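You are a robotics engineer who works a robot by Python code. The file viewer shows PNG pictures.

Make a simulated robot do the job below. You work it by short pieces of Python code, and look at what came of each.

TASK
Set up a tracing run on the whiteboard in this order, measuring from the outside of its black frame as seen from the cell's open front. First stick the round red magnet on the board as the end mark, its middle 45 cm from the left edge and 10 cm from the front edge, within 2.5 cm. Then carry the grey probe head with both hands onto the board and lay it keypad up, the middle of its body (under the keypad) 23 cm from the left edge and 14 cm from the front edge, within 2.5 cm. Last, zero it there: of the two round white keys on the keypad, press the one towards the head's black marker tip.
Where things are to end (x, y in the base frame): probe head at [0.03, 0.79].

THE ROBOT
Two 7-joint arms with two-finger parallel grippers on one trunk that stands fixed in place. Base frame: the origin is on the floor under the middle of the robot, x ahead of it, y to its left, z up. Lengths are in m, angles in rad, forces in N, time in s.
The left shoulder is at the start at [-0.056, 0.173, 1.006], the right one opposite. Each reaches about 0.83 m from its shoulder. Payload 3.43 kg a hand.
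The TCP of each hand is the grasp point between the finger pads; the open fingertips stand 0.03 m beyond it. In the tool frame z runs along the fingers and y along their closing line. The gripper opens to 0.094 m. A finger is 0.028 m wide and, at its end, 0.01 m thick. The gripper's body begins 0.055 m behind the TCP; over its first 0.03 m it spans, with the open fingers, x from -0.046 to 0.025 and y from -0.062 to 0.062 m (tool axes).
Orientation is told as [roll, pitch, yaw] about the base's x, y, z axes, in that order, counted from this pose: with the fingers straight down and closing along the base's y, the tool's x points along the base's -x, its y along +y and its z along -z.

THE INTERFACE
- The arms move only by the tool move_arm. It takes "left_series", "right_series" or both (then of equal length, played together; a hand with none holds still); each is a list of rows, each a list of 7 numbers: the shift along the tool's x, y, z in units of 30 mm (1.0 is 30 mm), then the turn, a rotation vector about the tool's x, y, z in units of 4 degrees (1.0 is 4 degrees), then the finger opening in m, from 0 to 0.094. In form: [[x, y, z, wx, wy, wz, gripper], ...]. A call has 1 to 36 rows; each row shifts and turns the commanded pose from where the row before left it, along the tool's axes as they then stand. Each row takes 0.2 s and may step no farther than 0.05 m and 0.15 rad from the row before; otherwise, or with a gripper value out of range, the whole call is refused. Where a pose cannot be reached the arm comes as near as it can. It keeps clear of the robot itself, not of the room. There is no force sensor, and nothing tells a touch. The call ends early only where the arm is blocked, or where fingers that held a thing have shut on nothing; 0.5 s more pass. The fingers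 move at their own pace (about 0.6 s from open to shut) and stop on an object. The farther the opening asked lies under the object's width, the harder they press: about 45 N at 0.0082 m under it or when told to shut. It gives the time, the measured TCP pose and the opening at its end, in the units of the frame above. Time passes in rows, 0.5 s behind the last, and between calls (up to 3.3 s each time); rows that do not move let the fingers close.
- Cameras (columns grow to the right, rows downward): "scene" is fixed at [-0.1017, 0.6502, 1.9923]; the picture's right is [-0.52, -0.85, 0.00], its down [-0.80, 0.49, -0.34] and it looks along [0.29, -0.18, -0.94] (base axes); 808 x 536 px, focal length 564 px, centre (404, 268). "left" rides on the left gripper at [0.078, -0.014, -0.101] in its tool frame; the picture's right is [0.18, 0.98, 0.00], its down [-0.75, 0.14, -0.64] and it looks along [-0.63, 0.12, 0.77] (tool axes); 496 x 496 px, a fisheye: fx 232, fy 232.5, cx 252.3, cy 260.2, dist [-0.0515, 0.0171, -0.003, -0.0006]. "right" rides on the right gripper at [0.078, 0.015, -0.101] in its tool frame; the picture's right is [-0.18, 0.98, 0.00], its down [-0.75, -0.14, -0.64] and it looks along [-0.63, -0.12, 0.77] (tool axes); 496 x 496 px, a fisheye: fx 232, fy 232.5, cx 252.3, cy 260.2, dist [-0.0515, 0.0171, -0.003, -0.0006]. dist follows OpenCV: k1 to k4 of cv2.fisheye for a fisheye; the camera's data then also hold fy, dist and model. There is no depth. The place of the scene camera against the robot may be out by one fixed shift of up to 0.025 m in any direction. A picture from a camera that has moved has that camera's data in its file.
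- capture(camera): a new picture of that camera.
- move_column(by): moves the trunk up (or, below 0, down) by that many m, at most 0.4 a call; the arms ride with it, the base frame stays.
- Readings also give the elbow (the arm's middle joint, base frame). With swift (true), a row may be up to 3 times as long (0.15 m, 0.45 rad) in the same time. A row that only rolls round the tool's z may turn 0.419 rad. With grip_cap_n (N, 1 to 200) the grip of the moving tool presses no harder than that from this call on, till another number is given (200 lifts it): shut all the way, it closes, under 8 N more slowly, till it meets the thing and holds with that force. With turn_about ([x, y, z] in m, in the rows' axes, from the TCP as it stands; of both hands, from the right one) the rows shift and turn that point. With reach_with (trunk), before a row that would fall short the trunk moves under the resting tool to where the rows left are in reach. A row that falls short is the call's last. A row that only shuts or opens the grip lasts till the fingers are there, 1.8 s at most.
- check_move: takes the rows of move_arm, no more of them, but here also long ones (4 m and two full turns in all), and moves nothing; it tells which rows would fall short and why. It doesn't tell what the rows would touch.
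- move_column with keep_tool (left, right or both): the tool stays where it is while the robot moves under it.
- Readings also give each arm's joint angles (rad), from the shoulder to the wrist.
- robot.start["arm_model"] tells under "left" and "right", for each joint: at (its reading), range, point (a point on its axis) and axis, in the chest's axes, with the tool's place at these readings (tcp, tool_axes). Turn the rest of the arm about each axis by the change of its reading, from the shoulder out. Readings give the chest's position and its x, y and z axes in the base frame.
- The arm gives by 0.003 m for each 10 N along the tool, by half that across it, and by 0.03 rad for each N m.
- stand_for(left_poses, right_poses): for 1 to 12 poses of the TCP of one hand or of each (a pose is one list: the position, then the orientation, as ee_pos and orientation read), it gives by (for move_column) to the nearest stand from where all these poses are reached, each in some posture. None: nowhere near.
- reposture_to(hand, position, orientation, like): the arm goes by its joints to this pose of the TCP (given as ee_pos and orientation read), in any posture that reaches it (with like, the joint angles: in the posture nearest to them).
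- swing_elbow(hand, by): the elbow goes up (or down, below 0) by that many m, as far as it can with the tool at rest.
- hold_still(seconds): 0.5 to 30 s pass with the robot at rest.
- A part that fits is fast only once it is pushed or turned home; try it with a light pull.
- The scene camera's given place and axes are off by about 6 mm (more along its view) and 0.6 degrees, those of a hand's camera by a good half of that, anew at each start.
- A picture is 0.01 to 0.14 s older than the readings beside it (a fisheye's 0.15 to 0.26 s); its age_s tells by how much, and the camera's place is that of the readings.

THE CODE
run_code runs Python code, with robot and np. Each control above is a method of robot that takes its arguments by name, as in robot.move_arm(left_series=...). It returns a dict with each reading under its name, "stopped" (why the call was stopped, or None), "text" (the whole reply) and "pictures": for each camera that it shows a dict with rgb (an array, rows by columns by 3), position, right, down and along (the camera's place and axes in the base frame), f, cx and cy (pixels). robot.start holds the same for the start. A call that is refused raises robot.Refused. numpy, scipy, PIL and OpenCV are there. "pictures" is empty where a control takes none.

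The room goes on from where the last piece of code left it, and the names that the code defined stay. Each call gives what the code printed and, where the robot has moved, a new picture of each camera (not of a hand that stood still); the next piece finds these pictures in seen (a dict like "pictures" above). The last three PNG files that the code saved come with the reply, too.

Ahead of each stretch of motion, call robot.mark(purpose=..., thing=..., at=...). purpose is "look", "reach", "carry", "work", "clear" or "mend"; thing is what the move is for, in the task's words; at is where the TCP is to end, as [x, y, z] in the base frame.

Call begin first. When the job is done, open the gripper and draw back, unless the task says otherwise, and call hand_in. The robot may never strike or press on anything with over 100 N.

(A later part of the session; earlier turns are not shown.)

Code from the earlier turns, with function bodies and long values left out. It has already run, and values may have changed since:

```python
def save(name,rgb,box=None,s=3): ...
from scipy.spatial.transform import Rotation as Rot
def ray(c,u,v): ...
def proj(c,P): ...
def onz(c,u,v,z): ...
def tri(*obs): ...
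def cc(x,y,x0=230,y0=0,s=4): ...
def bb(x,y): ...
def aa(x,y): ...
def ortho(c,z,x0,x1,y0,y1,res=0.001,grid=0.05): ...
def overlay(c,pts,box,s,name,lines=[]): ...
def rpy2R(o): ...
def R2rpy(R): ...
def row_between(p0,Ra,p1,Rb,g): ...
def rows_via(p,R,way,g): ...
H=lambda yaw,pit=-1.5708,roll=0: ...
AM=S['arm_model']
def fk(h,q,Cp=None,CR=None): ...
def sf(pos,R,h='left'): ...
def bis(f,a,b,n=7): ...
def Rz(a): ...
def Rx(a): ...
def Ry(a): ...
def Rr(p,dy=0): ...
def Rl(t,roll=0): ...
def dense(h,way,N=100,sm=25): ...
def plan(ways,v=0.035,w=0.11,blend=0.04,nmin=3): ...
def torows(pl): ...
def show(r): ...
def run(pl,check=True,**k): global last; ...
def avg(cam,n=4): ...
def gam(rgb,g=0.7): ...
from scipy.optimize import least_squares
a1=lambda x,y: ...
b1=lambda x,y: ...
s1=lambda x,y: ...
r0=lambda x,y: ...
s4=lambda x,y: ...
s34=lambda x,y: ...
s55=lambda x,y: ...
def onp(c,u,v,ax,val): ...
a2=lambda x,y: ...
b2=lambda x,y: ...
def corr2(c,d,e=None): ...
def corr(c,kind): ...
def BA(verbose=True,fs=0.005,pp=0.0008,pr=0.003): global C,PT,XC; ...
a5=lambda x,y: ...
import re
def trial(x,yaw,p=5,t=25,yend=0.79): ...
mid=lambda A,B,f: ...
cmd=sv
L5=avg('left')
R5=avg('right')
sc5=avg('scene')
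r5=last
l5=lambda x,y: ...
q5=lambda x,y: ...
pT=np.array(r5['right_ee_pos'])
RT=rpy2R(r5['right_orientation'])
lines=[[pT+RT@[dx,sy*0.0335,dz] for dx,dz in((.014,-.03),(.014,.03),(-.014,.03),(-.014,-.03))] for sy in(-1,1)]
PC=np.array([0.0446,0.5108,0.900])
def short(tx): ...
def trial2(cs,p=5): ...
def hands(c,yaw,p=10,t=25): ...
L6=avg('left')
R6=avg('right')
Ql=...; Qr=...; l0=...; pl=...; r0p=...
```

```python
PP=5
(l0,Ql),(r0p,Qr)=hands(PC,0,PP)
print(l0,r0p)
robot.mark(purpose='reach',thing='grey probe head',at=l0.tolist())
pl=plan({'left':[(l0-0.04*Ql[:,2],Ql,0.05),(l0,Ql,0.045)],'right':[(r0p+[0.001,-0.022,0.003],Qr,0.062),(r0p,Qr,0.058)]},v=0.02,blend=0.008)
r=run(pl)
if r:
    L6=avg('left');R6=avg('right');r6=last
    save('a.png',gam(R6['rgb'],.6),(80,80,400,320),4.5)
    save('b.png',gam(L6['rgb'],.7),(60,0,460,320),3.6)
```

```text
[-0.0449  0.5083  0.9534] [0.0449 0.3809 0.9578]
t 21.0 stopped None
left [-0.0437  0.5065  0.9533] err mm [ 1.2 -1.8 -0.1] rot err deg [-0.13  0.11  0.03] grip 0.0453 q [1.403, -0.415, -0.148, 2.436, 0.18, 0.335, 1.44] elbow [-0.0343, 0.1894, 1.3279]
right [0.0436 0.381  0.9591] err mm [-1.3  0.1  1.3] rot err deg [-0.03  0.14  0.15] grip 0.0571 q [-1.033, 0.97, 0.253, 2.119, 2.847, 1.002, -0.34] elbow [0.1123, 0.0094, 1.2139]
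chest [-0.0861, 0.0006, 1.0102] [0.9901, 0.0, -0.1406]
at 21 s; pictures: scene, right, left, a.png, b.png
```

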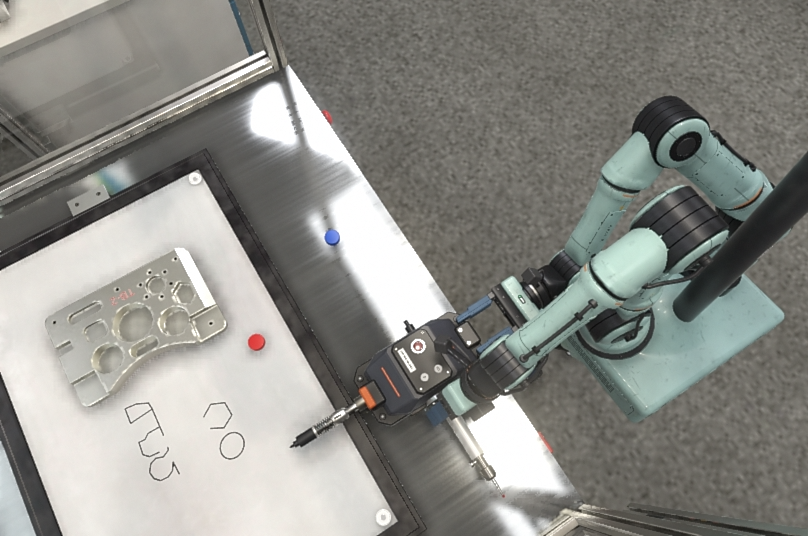

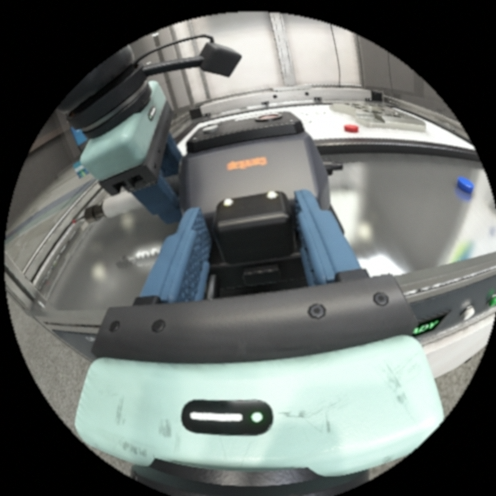

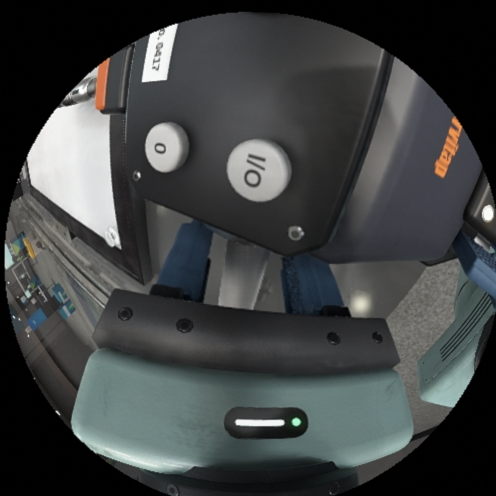

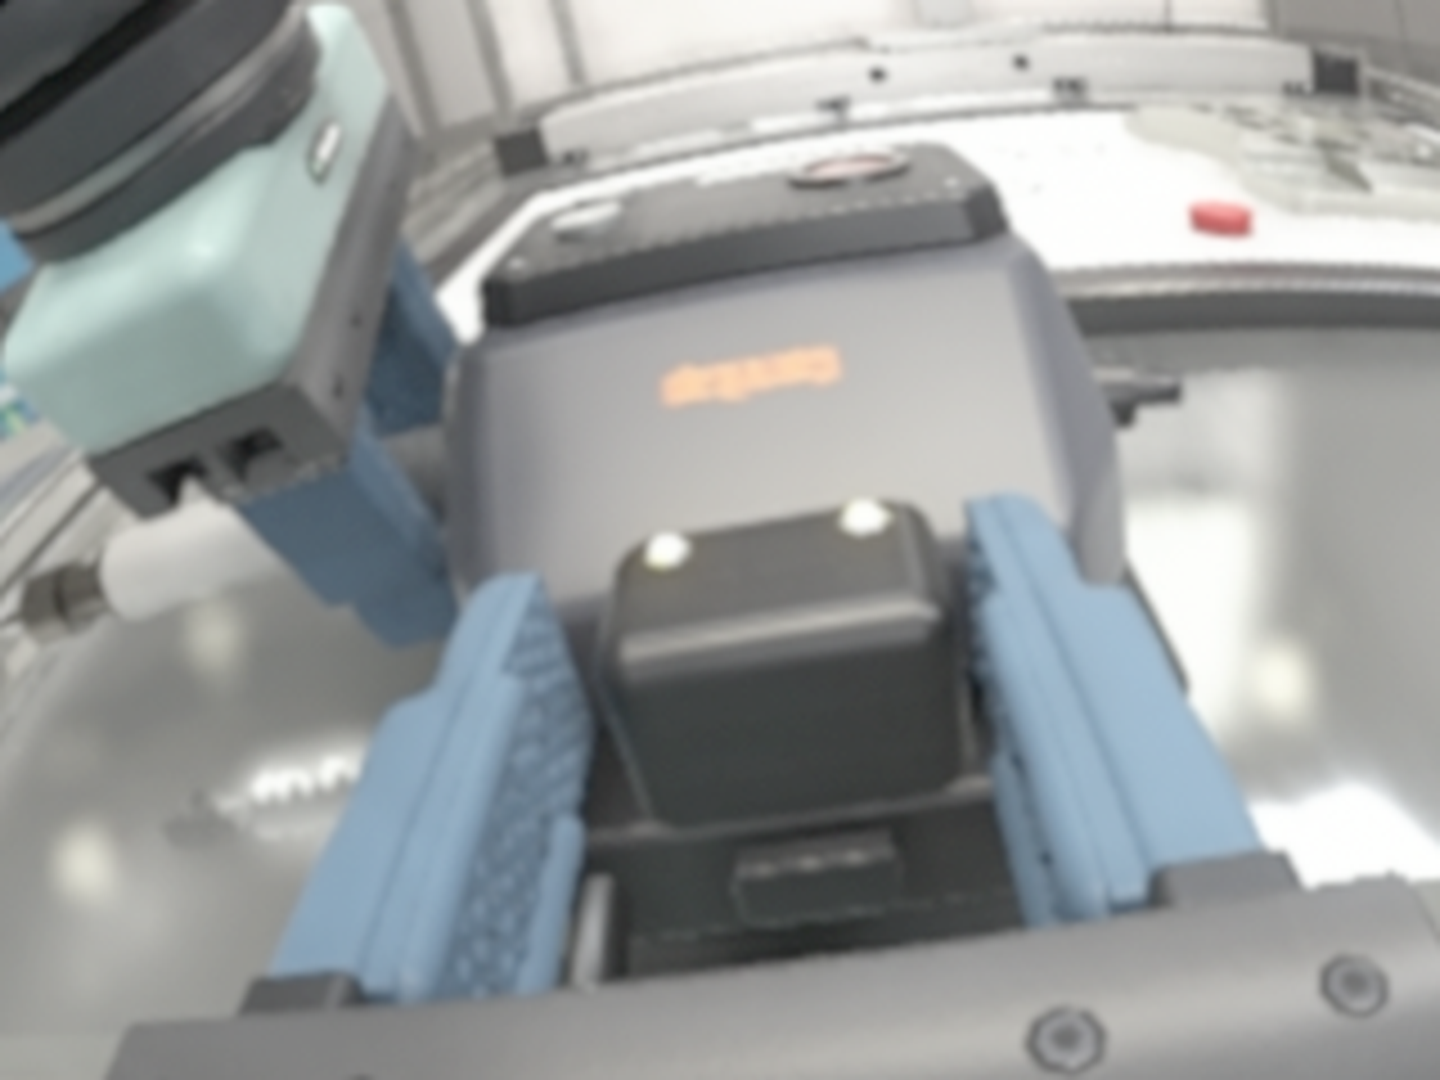

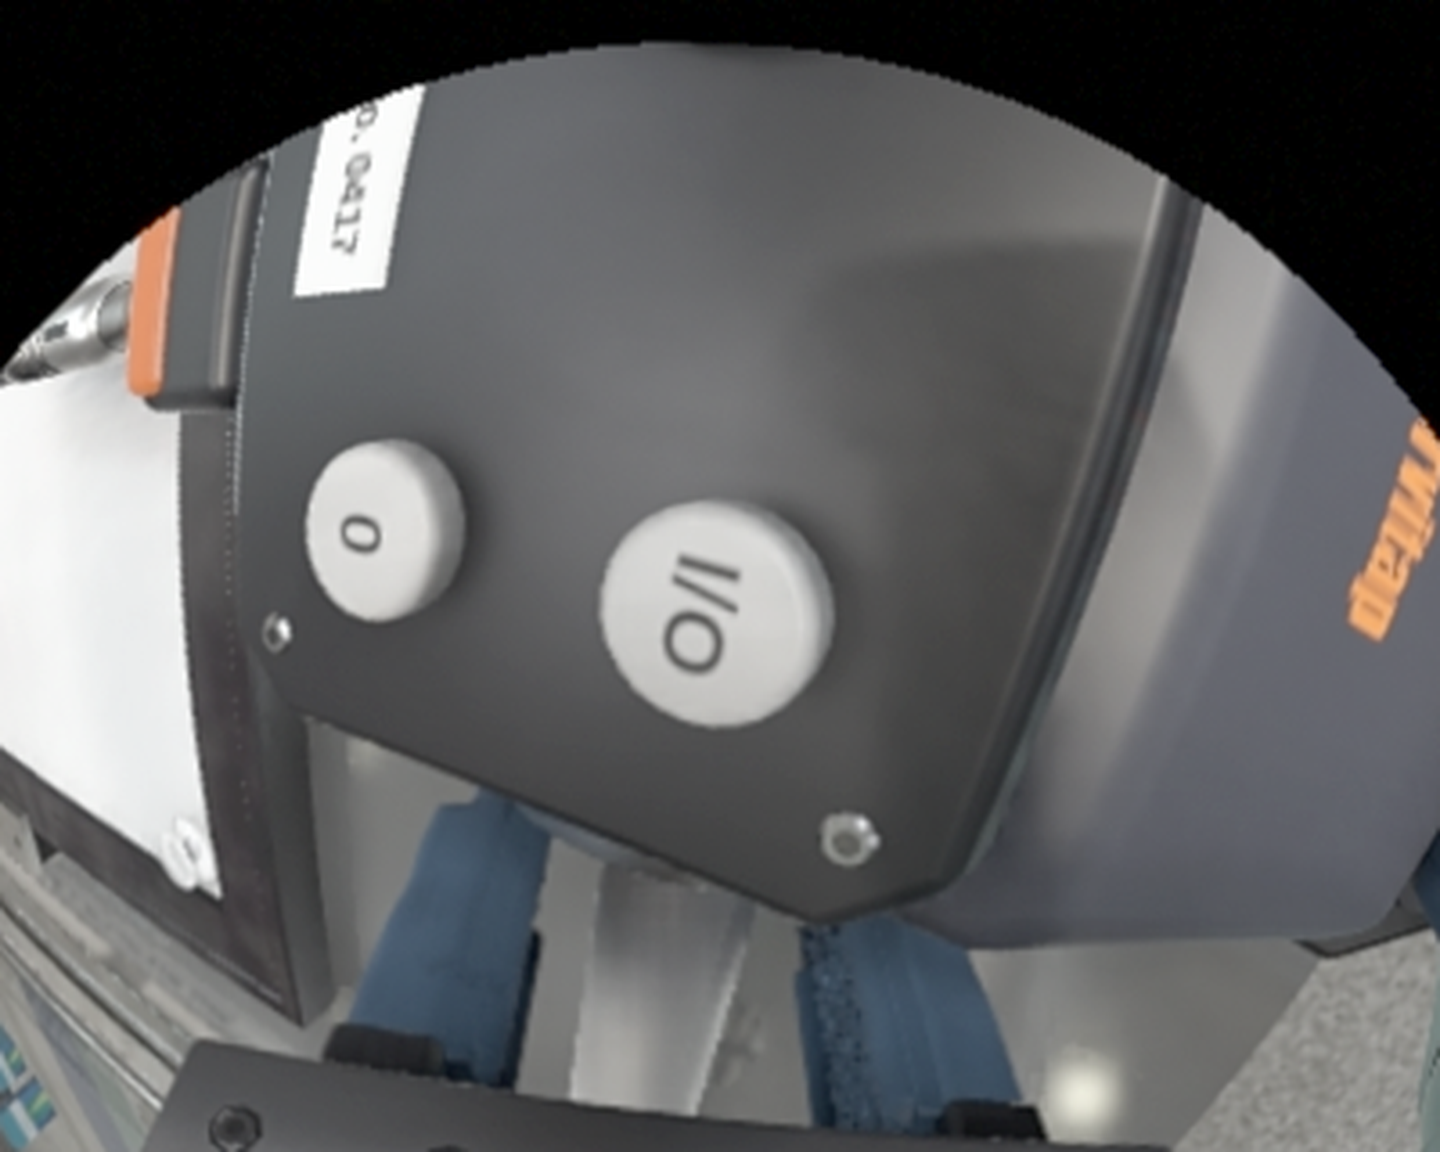

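```python
from scipy.interpolate import PchipInterpolator
def carry_plan(cs,ns,gl=0.0,gr=0.0):
    k=np.r_[0,np.cumsum(ns)];f=PchipInterpolator(k,np.array(cs,float));pl={'left':[],'right':[]}
    for i in range(1,k[-1]+1):
        c=f(i);a,b=hands(c[:3],c[3],PP);pl['left'].append((*a,gl));pl['right'].append((*b,gr))
    return pl
def chk(pl): return short(robot.check_move(**torows(pl))['text'])
for xm in(0.055,0.075):
  for xe in(0.036,0.042):
    for yw in(1.5,3,5,7):
        o=[]
        for ye in(0.76,0.766,0.772):
            pl=carry_plan([(*PC,0),(0.05,0.515,0.955,0.5),(xm,0.64,0.957,yw*.8),(xe+0.004,ye-0.012,0.95,yw),(xe,ye,0.933,yw),(xe,ye,0.913,yw)],[5,7,7,3,3])
            t=chk(pl);o.append('ok' if 'every' in t else t[:95])
        print(xm,xe,yw,o)
```

```text
0.055 0.036 1.5 ['right: row 21, 22, 23, 24, 25 (row 21: the arm would meet the other arm; short by 0.007 m and 0', 'right: row 20, 21, 22, 23, 24, 25 (row 20: the arm would meet the other arm; short by 0.006 m a', 'right: row 19, 20, 21, 22, 23, 24, 25 (row 19: the arm would meet the other arm; short by 0.005']
0.055 0.036 3 ['right: row 21, 24 (row 21: the arm would meet the other arm; short by 0.005 m and 0.0 rad', 'right: row 20, 21, 22, 23, 24, 25 (row 20: the arm would meet the other arm; short by 0.005 m a', 'right: row 19, 20, 21, 22, 23, 24, 25 (row 19: the arm would meet the other arm; short by 0.005']
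0.055 0.036 5 ['ok', 'right: row 21, 22, 23, 24, 25 (row 21: the arm would meet the other arm; short by 0.007 m and 0', 'right: row 20, 21, 22 (row 20: the arm would meet the other arm; short by 0.005 m and 0.0 rad']
0.055 0.036 7 ['ok', 'right: row 21, 22, 23 (row 21: the arm would meet the other arm; short by 0.004 m and 0.0 rad', 'right: row 20, 21, 22 (row 20: the arm would meet the other arm; short by 0.006 m and 0.0 rad']
0.055 0.042 1.5 ['right: row 21, 22, 23, 24, 25 (row 21: the arm would meet the other arm; short by 0.006 m and 0', 'right: row 20, 21, 22, 23, 24, 25 (row 20: the arm would meet the other arm; short by 0.006 m a', 'right: row 19, 20, 21, 22, 23, 24, 25 (row 19: the arm would meet the other arm; short by 0.005']
0.055 0.042 3 ['right: row 21 (row 21: the arm would meet the other arm; short by 0.005 m and 0.0 rad', 'right: row 20, 21, 22, 23, 24 (row 20: the arm would meet the other arm; short by 0.004 m and 0', 'right: row 19, 20, 21, 22, 23, 24, 25 (row 19: the arm would meet the other arm; short by 0.005']
0.055 0.042 5 ['ok', 'right: row 22, 23 (row 22: the arm would meet the other arm; short by 0.003 m and 0.0 rad', 'right: row 21, 22, 23 (row 21: the arm would meet the other arm; short by 0.007 m and 0.0 rad']
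0.055 0.042 7 ['ok', 'right: row 21, 22, 23 (row 21: the arm would meet the other arm; short by 0.005 m and 0.0 rad', 'right: row 20, 21, 22 (row 20: the arm would meet the other arm; short by 0.007 m and 0.0 rad']
0.075 0.036 1.5 ['right: row 21, 22, 23, 24, 25 (row 21: the arm would meet the other arm; short by 0.006 m and 0', 'right: row 20, 21, 22, 23, 24, 25 (row 20: the arm would meet the other arm; short by 0.005 m a', 'right: row 19, 20, 21, 22, 23, 24, 25 (row 19: the arm would meet the other arm; short by 0.005']
0.075 0.036 3 ['right: row 21, 24 (row 21: the arm would meet the other arm; short by 0.005 m and 0.0 rad', 'right: row 20, 21, 22 (row 20: the arm would meet the other arm; short by 0.004 m and 0.0 rad', 'right: row 19, 20, 21, 22, 23, 24, 25 (row 19: the arm would meet the other arm; short by 0.005']
0.075 0.036 5 ['right: row 23 (row 23: the arm would meet the other arm; short by 0.005 m and 0.0 rad', 'right: row 21, 22 (row 21: the arm would meet the other arm; short by 0.007 m and 0.0 rad', 'right: row 20, 21, 22, 23, 24 (row 20: the arm would meet the other arm; short by 0.006 m and 0']
0.075 0.036 7 ['right: row 21 (row 21: the arm would meet the other arm; short by 0.007 m and 0.0 rad', 'right: row 20 (row 20: the arm would meet the other arm; short by 0.007 m and 0.0 rad', 'right: row 19, 20, 21, 22, 23 (row 19: the arm would meet the other arm; short by 0.007 m and 0']
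0.075 0.042 1.5 ['right: row 21, 22 (row 21: the arm would meet the other arm; short by 0.006 m and 0.0 rad', 'right: row 20, 21, 22 (row 20: the arm would meet the other arm; short by 0.005 m and 0.0 rad', 'right: row 19, 20, 21, 22, 23, 24, 25 (row 19: the arm would meet the other arm; short by 0.005']
0.075 0.042 3 ['right: row 23 (row 23: the arm would meet the other arm; short by 0.006 m and 0.0 rad', 'right: row 20, 21, 22, 23, 24, 25 (row 20: the arm would meet the other arm; short by 0.004 m a', 'right: row 19, 20, 21, 22, 23, 24, 25 (row 19: the arm would meet the other arm; short by 0.005']
0.075 0.042 5 ['right: row 22 (row 22: the arm would meet the other arm; short by 0.007 m and 0.0 rad', 'right: row 22 (row 22: the arm would meet the other arm; short by 0.006 m and 0.0 rad', 'right: row 20, 21, 22, 23 (row 20: the arm would meet the other arm; short by 0.004 m and 0.0 r']
0.075 0.042 7 ['right: row 21 (row 21: the arm would meet the other arm; short by 0.007 m and 0.0 rad', 'right: row 20 (row 20: the arm would meet the other arm; short by 0.007 m and 0.0 rad', 'right: row 19, 20, 21, 22, 23 (row 19: the arm would meet the other arm; short by 0.008 m and 0']
at 21 s; pictures: scene
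```

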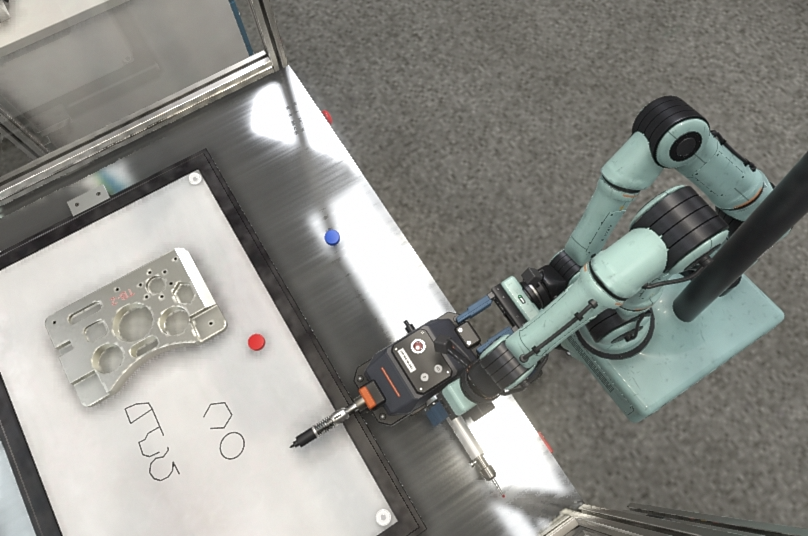

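```python
print('skid end',tri((C['L2'],*b2(445,425)),(C['L1'],*a1(283,425))),onz(C['S'],*s1(882,1057),0.91),onz(C['S'],*s1(495,1298),0.91))
for xe in(0.036,0.042):
    for yw in(3,4,5,6,8):
        o=[]
        for ye in(0.766,0.772,0.778):
            pl=carry_plan([(*PC,0),(0.05,0.515,0.95,0.5),(0.056,0.64,0.95,yw*.8),(xe+0.004,0.735,0.94,yw),(xe,0.756,0.926,yw),(xe,ye,0.917,yw),(xe,ye,0.913,yw)],[5,7,6,3,4,2])
            t=chk(pl);o.append('ok' if 'every' in t else t[:105].replace('the arm would meet the other arm','MEET'))
        print(xe,yw,o)
```

```text
skid end (array([0.1105, 0.4469, 0.9152]), [0.0003, 0.0003]) [-0.0199  0.4498  0.91  ] [-0.0184  0.5718  0.91  ]
0.036 3 ['right: row 21, 22, 23 (row 21: MEET; short by 0.005 m and 0.0 rad', 'right: row 21, 22, 23, 24 (row 21: MEET; short by 0.005 m and 0.0 rad', 'right: row 21, 22, 23, 24 (row 21: MEET; short by 0.005 m and 0.0 rad']
0.036 4 ['right: row 21, 24 (row 21: MEET; short by 0.005 m and 0.0 rad', 'right: row 21, 22, 23, 24 (row 21: MEET; short by 0.004 m and 0.0 rad', 'right: row 21, 22, 23, 24 (row 21: MEET; short by 0.004 m and 0.0 rad']
0.036 5 ['right: row 21, 24 (row 21: MEET; short by 0.004 m and 0.0 rad', 'right: row 21, 22, 23, 24 (row 21: MEET; short by 0.003 m and 0.0 rad', 'right: row 21, 22, 23, 24 (row 21: MEET; short by 0.004 m and 0.0 rad']
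0.036 6 ['ok', 'right: row 23 (row 23: MEET; short by 0.003 m and 0.0 rad', 'right: row 22, 23, 24 (row 22: the arm is stretched; short by 0.005 m and 0.0 rad']
0.036 8 ['right: row 21, 24 (row 21: MEET; short by 0.005 m and 0.0 rad', 'right: row 21, 22, 23, 24 (row 21: MEET; short by 0.004 m and 0.0 rad', 'right: row 21, 22, 23, 24 (row 21: MEET; short by 0.004 m and 0.0 rad']
0.042 3 ['right: row 21, 22, 23, 24 (row 21: MEET; short by 0.005 m and 0.0 rad', 'right: row 21, 22, 23, 24 (row 21: MEET; short by 0.005 m and 0.0 rad', 'right: row 21, 22, 23, 24 (row 21: MEET; short by 0.005 m and 0.0 rad']
0.042 4 ['right: row 21, 24 (row 21: MEET; short by 0.004 m and 0.0 rad', 'right: row 21, 22, 23, 24 (row 21: MEET; short by 0.004 m and 0.0 rad', 'right: row 21, 22, 23, 24 (row 21: MEET; short by 0.004 m and 0.0 rad']
0.042 5 ['ok', 'right: row 23, 24 (row 23: MEET; short by 0.003 m and 0.0 rad', 'right: row 22, 23, 24 (row 22: MEET; short by 0.006 m and 0.0 rad']
0.042 6 ['right: row 22 (row 22: MEET; short by 0.005 m and 0.0 rad', 'right: row 22, 23, 24 (row 22: MEET; short by 0.007 m and 0.0 rad', 'right: row 22, 23, 24 (row 22: MEET; short by 0.008 m and 0.0 rad']
0.042 8 ['right: row 21 (row 21: MEET; short by 0.006 m and 0.0 rad', 'right: row 21, 22, 23, 24 (row 21: MEET; short by 0.007 m and 0.0 rad', 'right: row 21, 22, 23, 24 (row 21: MEET; short by 0.006 m and 0.0 rad']
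at 21 s; pictures: scene
```

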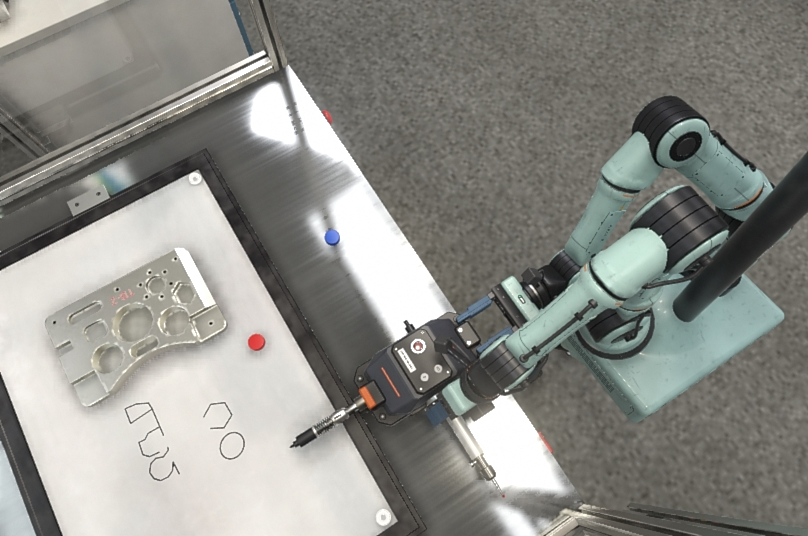

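```python
robot.mark(purpose='reach',thing='grey probe head',at=l0.tolist())
r=run({'left':[(l0,Ql,0.0)],'right':[(r0p,Qr,0.0)]},check=False)
if 0.02<r['left_gripper_width']<0.03 and 0.04<r['right_gripper_width']<0.05:
    L7=robot.capture(camera='left')['pictures']['left'];R7=robot.capture(camera='right')['pictures']['right'];r7=r
    robot.mark(purpose='carry',thing='grey probe head',at=hands(np.array([0.035,0.785,0.913]),5,PP)[0][0].tolist())
    c1=(0.05,0.516,0.95,0.7)
    pl=carry_plan([(*PC,0),(0.0448,0.511,0.905,0),(0.046,0.512,0.928,0.2),(0.049,0.515,0.946,0.6),c1],[1,2,2,1])
    r=run(pl)
    if r:
        L8=avg('left');R8=avg('right');r8=last;sc8=avg('scene')
        save('a.png',np.hstack([gam(R7['rgb'],.6)[60:320,60:400],gam(R8['rgb'],.6)[60:320,60:400]]),None,2.4)
        save('b.png',np.hstack([gam(L7['rgb'],.6)[:330],gam(L8['rgb'],.6)[:330]]),None,1.6)
```

```text
t 21.9 stopped None
left [-0.0458  0.5075  0.9546] err mm [-0.9 -0.8  1.2] rot err deg [0.21 0.29 0.09] grip 0.027 q [1.403, -0.417, -0.148, 2.436, 0.18, 0.332, 1.44] elbow [-0.0343, 0.1894, 1.3279]
right [0.0427 0.3807 0.9589] err mm [-2.2 -0.2  1.1] rot err deg [-0.03  0.14  0.04] grip 0.048 q [-1.033, 0.97, 0.253, 2.119, 2.848, 1.004, -0.342] elbow [0.1156, 0.011, 1.2119]
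chest [-0.0859, 0.0006, 1.0102] [0.99, 0.0, -0.1407]
t 23.7 stopped None
left [-0.0393  0.5124  1.0027] err mm [ 0.2  0.  -0.7] rot err deg [-0.42  0.51 -0.55] grip 0.0254 q [1.464, -0.503, -0.096, 2.323, 0.141, 0.539, 1.492] elbow [-0.0258, 0.1611, 1.3287]
right [0.0503 0.3872 1.0081] err mm [-1.6  1.1  0.3] rot err deg [-1.35  0.89 -0.24] grip 0.048 q [-1.068, 0.829, 0.248, 2.091, 2.864, 0.831, -0.253] elbow [0.0953, -0.0223, 1.2452]
chest [-0.0857, 0.0003, 1.0102] [0.99, -0.0001, -0.1407]
at 24 s; pictures: scene, right, left, a.png, b.png
```

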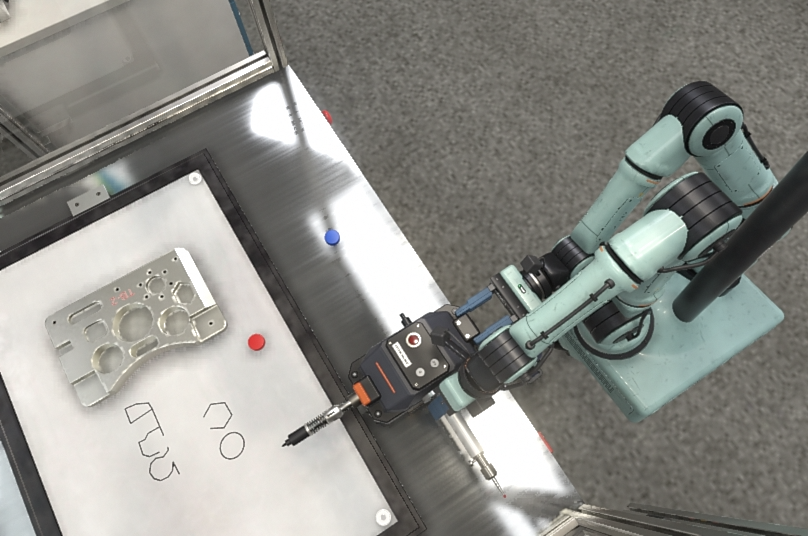

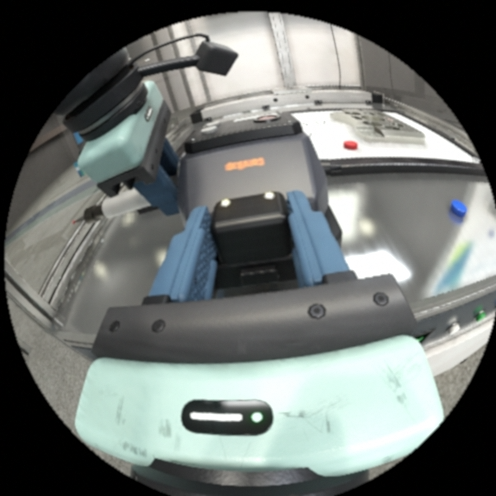

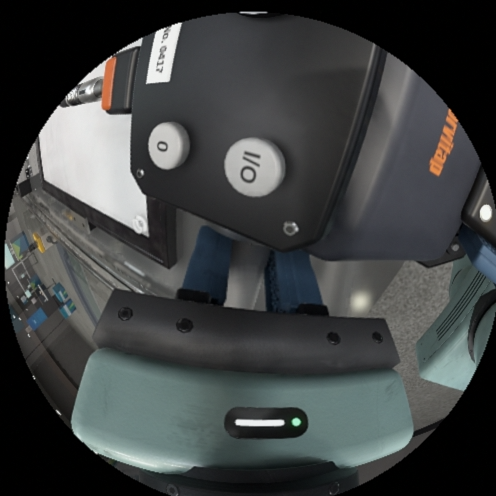

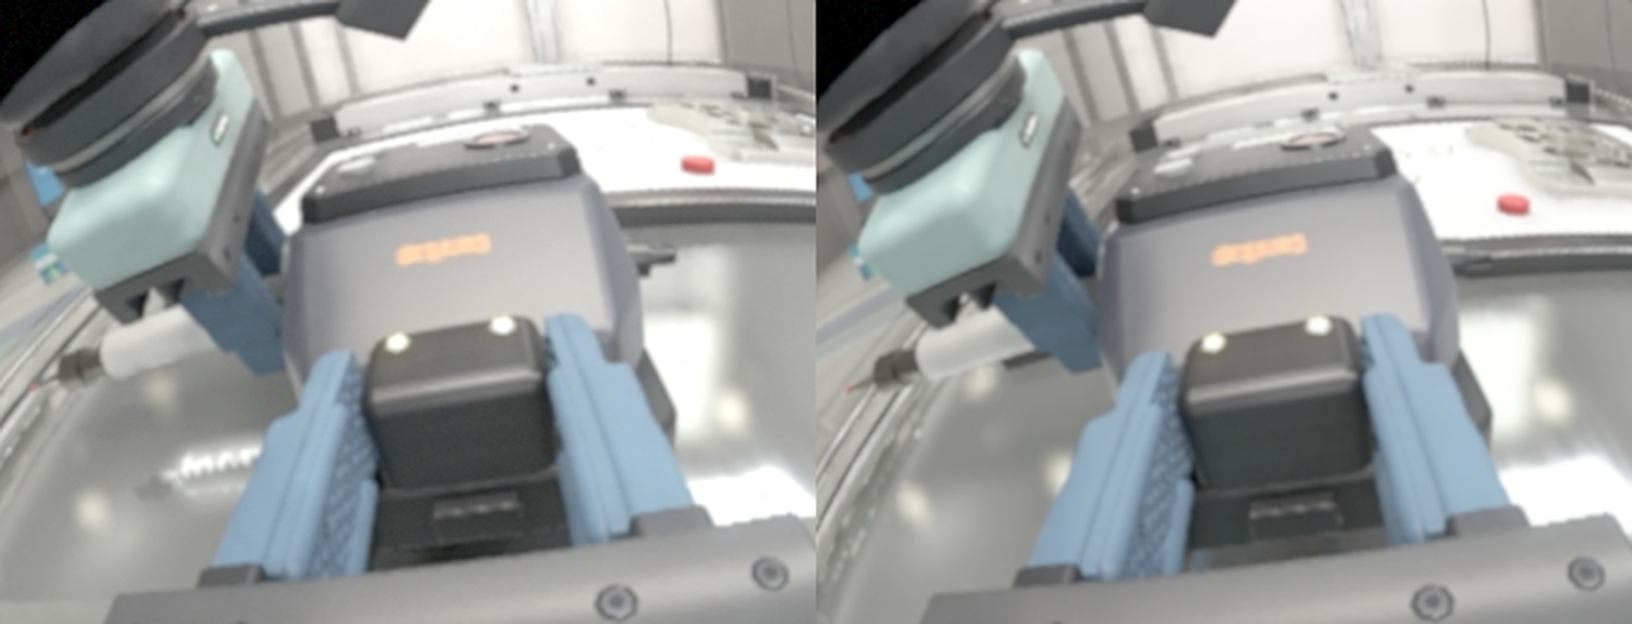

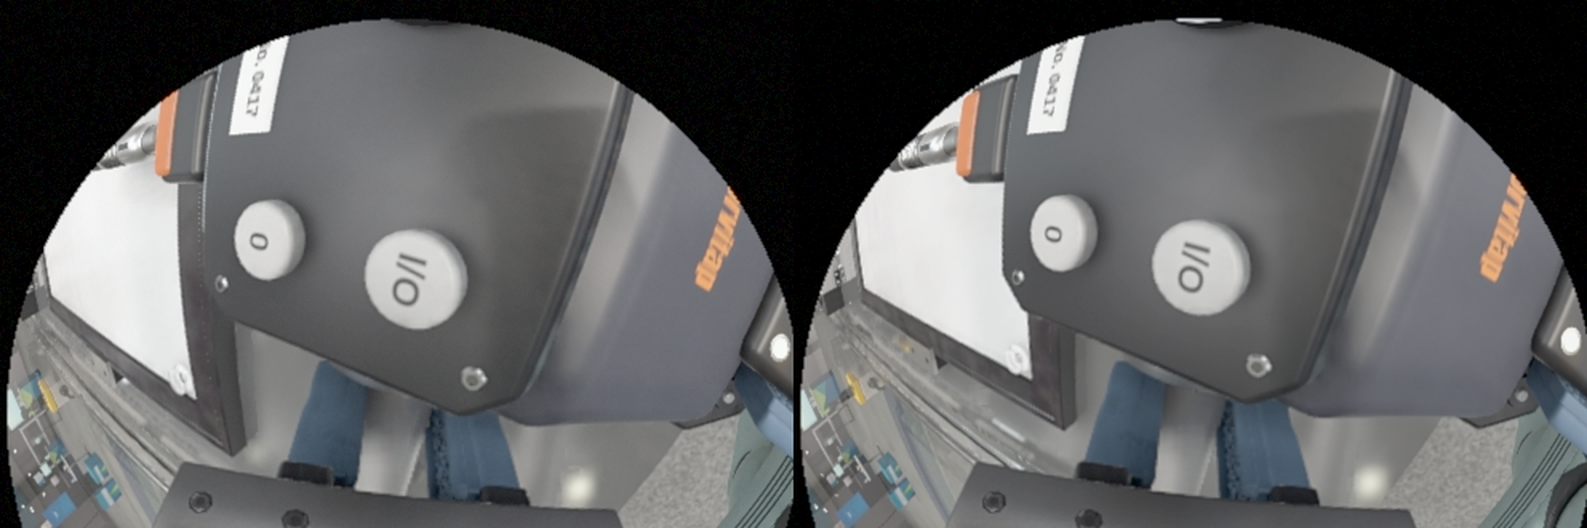

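```python
def ik(h,p,R,q0,elb=None,w=0.02):
    rg=np.array(AM[h]['range'])
    def f(q):
        t,T,pts,ax=fk(h,q);o=[t-p,0.2*Rot.from_matrix(T@R.T).as_rotvec()]
        o.append(w*(pts[3]-elb) if elb is not None else 1e-3*(q-q0));return np.concatenate(o)
    s=least_squares(f,np.array(q0,float));return s.x,np.linalg.norm(s.fun[:6]),fk(h,s.x)[2]
q0=np.array(last['right_joint angles'])
for c,yw in(((0.056,0.6,0.95),3),((0.056,0.66,0.95),4.5),((0.045,0.72,0.945),5.5),((0.038,0.758,0.913),5.5)):
    p,R=hands(np.array(c),yw,PP)[1]
    for ang in(70,50,30,10,-10):
        e=np.array([0.0,0.1,1.0])+0.4*np.array([np.cos(np.radians(ang)),0,np.sin(np.radians(ang))])
        q,er,pts=ik('right',p,R,q0,e,0.005);print(c,ang,np.round(q,2),round(er,4),pts[3])
for xm in(0.05,0.06):
  for xe in(0.036,0.042):
    for yw in(4.5,5.5,6.5):
        o=[]
        for ye in(0.756,0.76,0.764):
            pl=carry_plan([c1,(0.051,0.523,0.951,0.9),(xm,0.64,0.95,yw*.8),(xe+0.004,0.735,0.942,yw),(xe,ye-0.003,0.928,yw),(xe,ye,0.913,yw)],[1,6,5,3,3])
            t=chk(pl);o.append('ok' if 'every' in t else t[:105].replace('the arm would meet the other arm','MEET'))
        print(xm,xe,yw,o)
```

```text
(0.056, 0.6, 0.95) 70 [-1.23  1.01  0.07  1.72  2.7   0.72  0.01] 0.0 [0.0697 0.0371 1.2186]
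(0.056, 0.6, 0.95) 50 [-0.93  1.08  0.48  1.72  2.82  0.61 -0.43] 0.0 [0.1363 0.019  1.1828]
(0.056, 0.6, 0.95) 30 [-0.69  1.25  0.84  1.72  3.03  0.54 -0.97] 0.0 [0.1878 0.0065 1.1219]
(0.056, 0.6, 0.95) 10 [-0.53  1.49  1.14  1.72  3.3   0.55 -1.57] 0.0 [0.214  0.0022 1.0441]
(0.056, 0.6, 0.95) -10 [-0.44  1.76  1.4   1.72  3.5   0.63 -2.09] 0.0 [0.2102 0.007  0.9634]
(0.056, 0.66, 0.95) 70 [-1.25  1.16  0.08  1.41  2.58  0.57  0.13] 0.0 [0.0656 0.0713 1.1811]
(0.056, 0.66, 0.95) 50 [-1.01  1.22  0.46  1.41  2.69  0.45 -0.3 ] 0.0 [0.1196 0.0575 1.1514]
(0.056, 0.66, 0.95) 30 [-0.81  1.36  0.81  1.41  2.97  0.37 -0.91] 0.0 [0.1609 0.048  1.102 ]
(0.056, 0.66, 0.95) 10 [-0.68  1.56  1.13  1.41  3.35  0.38 -1.62] 0.0 [0.1819 0.0446 1.0396]
(0.056, 0.66, 0.95) -10 [-0.61  1.78  1.42  1.41  3.61  0.47 -2.21] 0.0 [0.1792 0.048  0.9746]
(0.045, 0.72, 0.945) 70 [-1.28  1.37  0.11  1.02  2.4   0.41  0.33] 0.0 [0.0508 0.1084 1.1267]
(0.045, 0.72, 0.945) 50 [-1.12  1.42  0.46  1.02  2.47  0.29 -0.08] 0.0 [0.0873 0.1003 1.1058]
(0.045, 0.72, 0.945) 30 [-0.98  1.52  0.8   1.02  2.82  0.2  -0.76] 0.0 [0.1147 0.0946 1.0723]
(0.045, 0.72, 0.945) 10 [-0.88  1.66  1.12  1.02  3.47  0.2  -1.75] 0.0 [0.1287 0.0924 1.0307]
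(0.045, 0.72, 0.945) -10 [-0.83  1.82  1.44  1.02  3.82  0.29 -2.43] 0.0 [0.1273 0.0939 0.9872]
(0.038, 0.758, 0.913) 70 [-1.31  1.61  0.12  0.63  2.11  0.31  0.63] 0.0 [0.0298 0.136  1.0549]
(0.038, 0.758, 0.913) 50 [-1.21  1.64  0.44  0.63  1.97  0.21  0.44] 0.0 [0.0477 0.1319 1.0447]
(0.038, 0.758, 0.913) 30 [-1.13  1.7   0.76  0.63  1.88  0.11  0.2 ] 0.0 [0.0613 0.1286 1.0287]
(0.038, 0.758, 0.913) 10 [-1.07  1.78  1.09  0.63  3.3   0.02 -1.55] 0.0 [0.0687 0.1264 1.0087]
(0.038, 0.758, 0.913) -10 [-1.03  1.88  1.42  0.63  4.4   0.12 -3.  ] 0.0 [0.0688 0.1258 0.9867]
0.05 0.036 4.5 ['right: row 18 (row 18: MEET; short by 0.005 m and 0.0 rad', 'right: row 15 (row 15: MEET; short by 0.005 m and 0.0 rad; the last pose is i', 'right: row 15, 16, 17, 18 (row 15: MEET; short by 0.007 m and 0.0 rad; the la']
0.05 0.036 5.5 ['ok', 'ok', 'ok']
0.05 0.036 6.5 ['ok', 'right: row 16 (row 16: MEET; short by 0.005 m and 0.0 rad', 'right: row 15 (row 15: MEET; short by 0.007 m and 0.0 rad']
0.05 0.042 4.5 ['ok', 'right: row 15 (row 15: MEET; short by 0.004 m and 0.0 rad', 'ok']
0.05 0.042 5.5 ['ok', 'ok', 'right: row 18 (row 18: MEET; short by 0.005 m and 0.0 rad']
0.05 0.042 6.5 ['ok', 'ok', 'right: row 15 (row 15: MEET; short by 0.008 m and 0.0 rad']
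0.06 0.036 4.5 ['ok', 'right: row 15 (row 15: MEET; short by 0.005 m and 0.0 rad; the last pose is i', 'right: row 15, 16, 17, 18 (row 15: MEET; short by 0.007 m and 0.0 rad']
0.06 0.036 5.5 ['ok', 'ok', 'ok']
0.06 0.036 6.5 ['ok', 'ok', 'right: row 15 (row 15: MEET; short by 0.007 m and 0.0 rad']
0.06 0.042 4.5 ['ok', 'right: row 15 (row 15: MEET; short by 0.004 m and 0.0 rad', 'right: row 15 (row 15: MEET; short by 0.008 m and 0.0 rad']
0.06 0.042 5.5 ['ok', 'right: row 17 (row 17: MEET; short by 0.005 m and 0.0 rad', 'ok']
0.06 0.042 6.5 ['ok', 'ok', 'right: row 15 (row 15: MEET; short by 0.008 m and 0.0 rad']
at 24 s; pictures: scene
```

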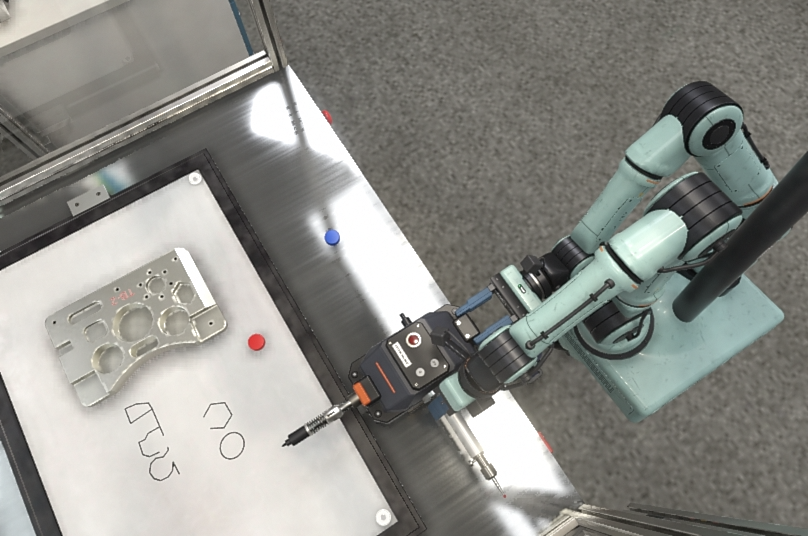

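```python
c2=(0.039,0.74,0.94,5.5)
pl=carry_plan([c1,(0.051,0.523,0.951,0.9),(0.056,0.64,0.95,4.4),(0.0405,0.732,0.942,5.5),c2],[1,6,5,1])
r=run(pl)
if r:
    L9=avg('left');R9=avg('right');r9=last;sc9=avg('scene')
    save('a.png',np.hstack([gam(R8['rgb'],.6)[60:320,60:400],gam(R9['rgb'],.6)[60:320,60:400]]),None,2.4)
    save('b.png',np.hstack([gam(L8['rgb'],.6)[:330],gam(L9['rgb'],.6)[:330]]),None,1.6)
```

```text
t 26.9 stopped None
left [-0.0494  0.7277  0.9923] err mm [ 0.4 -1.2 -1.1] rot err deg [-0.62  0.29 -0.48] grip 0.0254 q [1.503, 0.143, -0.106, 1.515, 0.188, 0.716, 1.548] elbow [-0.0158, 0.3563, 1.2717]
right [0.0513 0.6105 0.9977] err mm [-0.4 -0.2 -0.1] rot err deg [-1.36  0.83 -0.11] grip 0.048 q [-1.157, 1.499, 0.49, 0.852, 2.339, 0.194, 0.052] elbow [0.0734, 0.1154, 1.086]
chest [-0.0857, 0.0006, 1.0102] [0.9901, -0.0002, -0.1407]
at 27 s; pictures: scene, right, left, a.png, b.png
```

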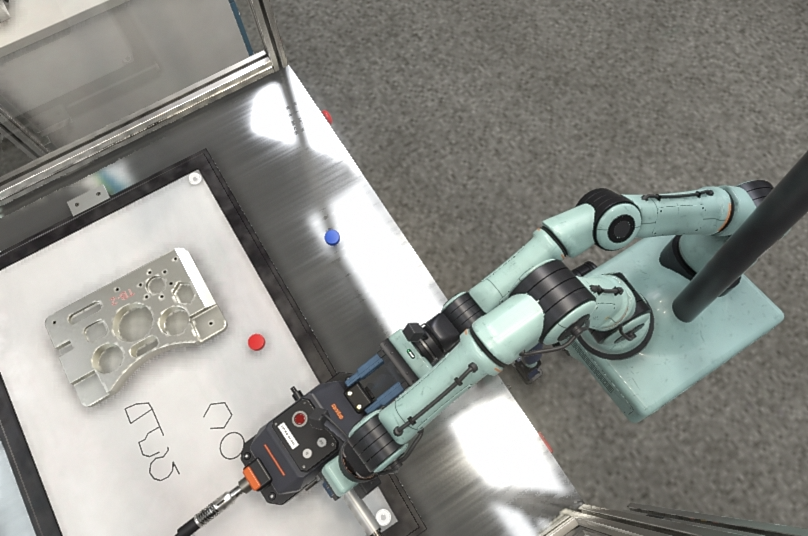

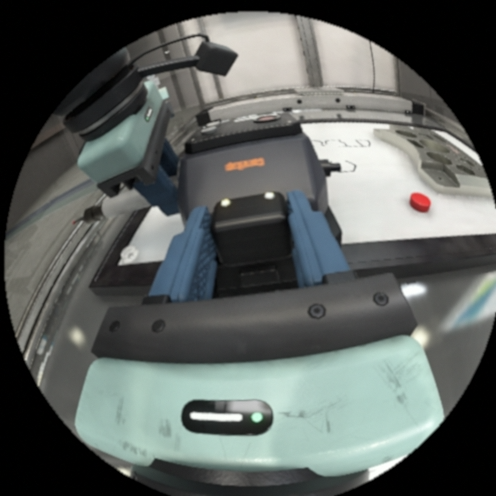

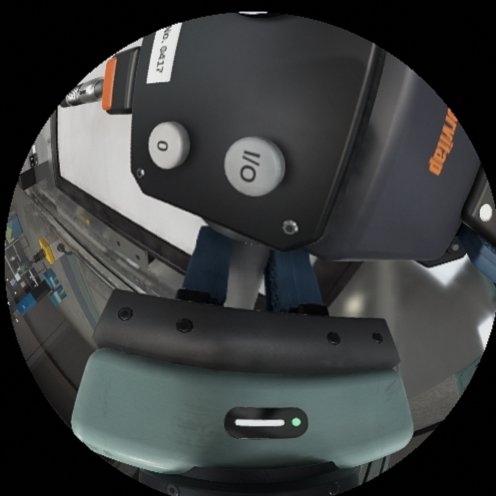

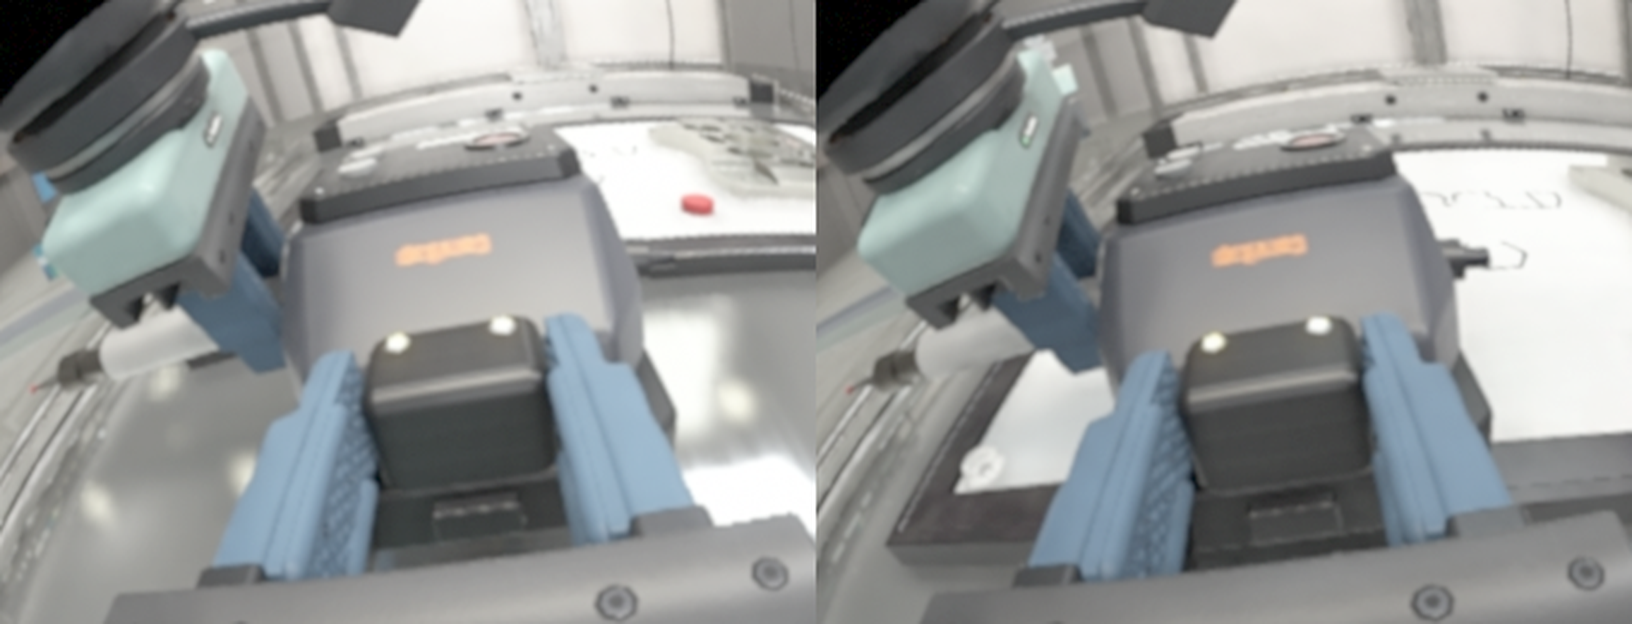

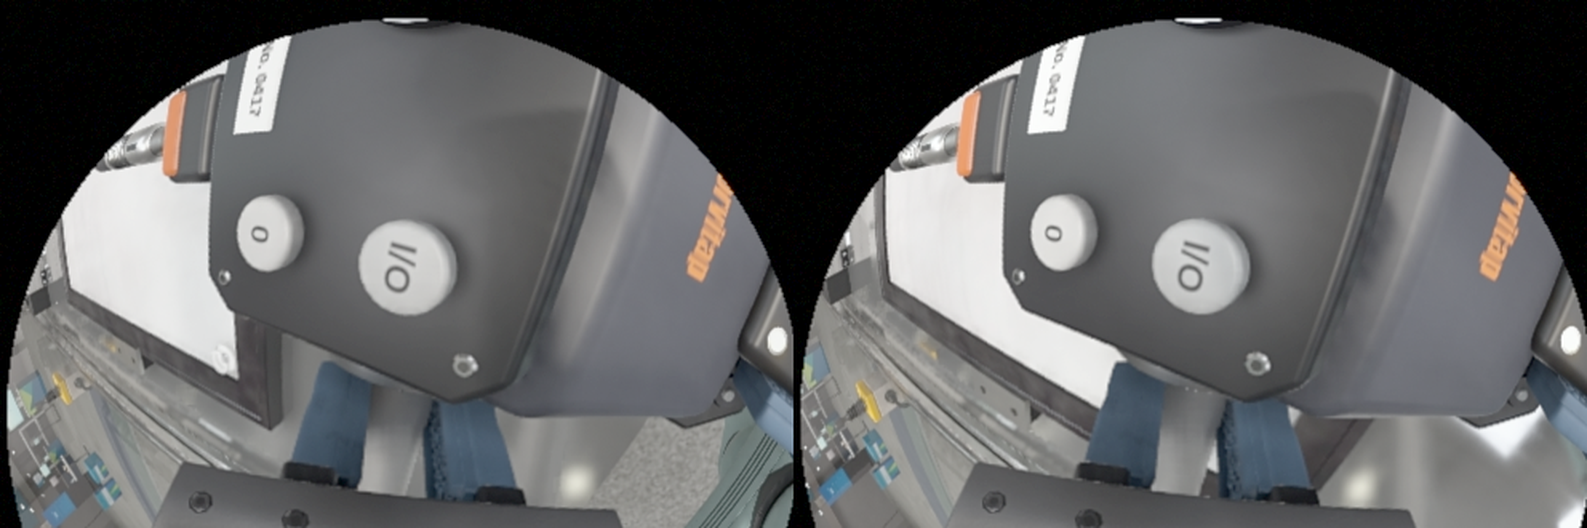

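```python
MOD={n:PT[n]-PC for n in('btn','bs1','bs2','fs1','fs2','fs3','k1','k2','k3','k4','keyA','keyZ')}
def mpts(c,yaw,names=None): return np.array([np.array(c)+Rz(yaw)@MOD[n] for n in (names or MOD)])
overlay(dict(C['S'],rgb=gam(sc9['rgb'])),mpts(c2[:3],c2[3]),(225,355,405,520),7,'a.png')
save('b.png',gam(sc9['rgb']),(480,160,720,380),5)
for xe in(0.034,0.040):
    for yw in(3.5,4.5,5.5,6.5):
        o=[]
        for z in(0.93,0.922,0.915):
            t=trial2([(xe,0.748,z+0.004,yw),(xe,0.754,z,yw),(xe,0.79,z,yw)],PP)
            o.append(t.replace('the arm would meet the other arm','MEET')[:75])
        print(xe,yw,o)
```

```text
0.034 3.5 ['right: row 3 (row 3: MEET; short by 0.037 m and 0.0 rad', 'right: row 2, 3 (row 2: MEET; short by 0.004 m and 0.0 rad', 'right: row 2, 3 (row 2: MEET; short by 0.007 m and 0.0 rad']
0.034 4.5 ['right: row 3 (row 3: MEET; short by 0.037 m and 0.0 rad', 'right: row 2, 3 (row 2: MEET; short by 0.004 m and 0.0 rad', 'right: row 2, 3 (row 2: MEET; short by 0.006 m and 0.0 rad']
0.034 5.5 ['right: row 3 (row 3: the arm is stretched; short by 0.032 m and 0.0 rad', 'right: row 3 (row 3: the arm is stretched; short by 0.032 m and 0.0 rad', 'right: row 3 (row 3: the arm is stretched; short by 0.031 m and 0.0 rad']
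0.034 6.5 ['right: row 3 (row 3: the arm is stretched; short by 0.035 m and 0.0 rad', 'right: row 3 (row 3: the arm is stretched; short by 0.034 m and 0.0 rad', 'right: row 3 (row 3: the arm is stretched; short by 0.034 m and 0.0 rad']
0.04 3.5 ['right: row 3 (row 3: MEET; short by 0.037 m and 0.0 rad', 'right: row 2, 3 (row 2: MEET; short by 0.004 m and 0.0 rad', 'right: row 2, 3 (row 2: MEET; short by 0.006 m and 0.0 rad']
0.04 4.5 ['right: row 3 (row 3: the arm is stretched; short by 0.031 m and 0.0 rad', 'left: row 3 (row 3: MEET; short by 0.022 m and 0.0 rad | right: row 3 (row ', 'right: row 2, 3 (row 2: MEET; short by 0.005 m and 0.0 rad']
0.04 5.5 ['right: row 3 (row 3: the arm is stretched; short by 0.034 m and 0.0 rad', 'right: row 3 (row 3: the arm is stretched; short by 0.034 m and 0.0 rad', 'right: row 3 (row 3: the arm is stretched; short by 0.032 m and 0.0 rad']
0.04 6.5 ['right: row 3 (row 3: the arm is stretched; short by 0.035 m and 0.0 rad', 'right: row 3 (row 3: the arm is stretched; short by 0.034 m and 0.0 rad', 'right: row 3 (row 3: the arm is stretched; short by 0.034 m and 0.0 rad']
at 27 s; pictures: scene, a.png, b.png
```

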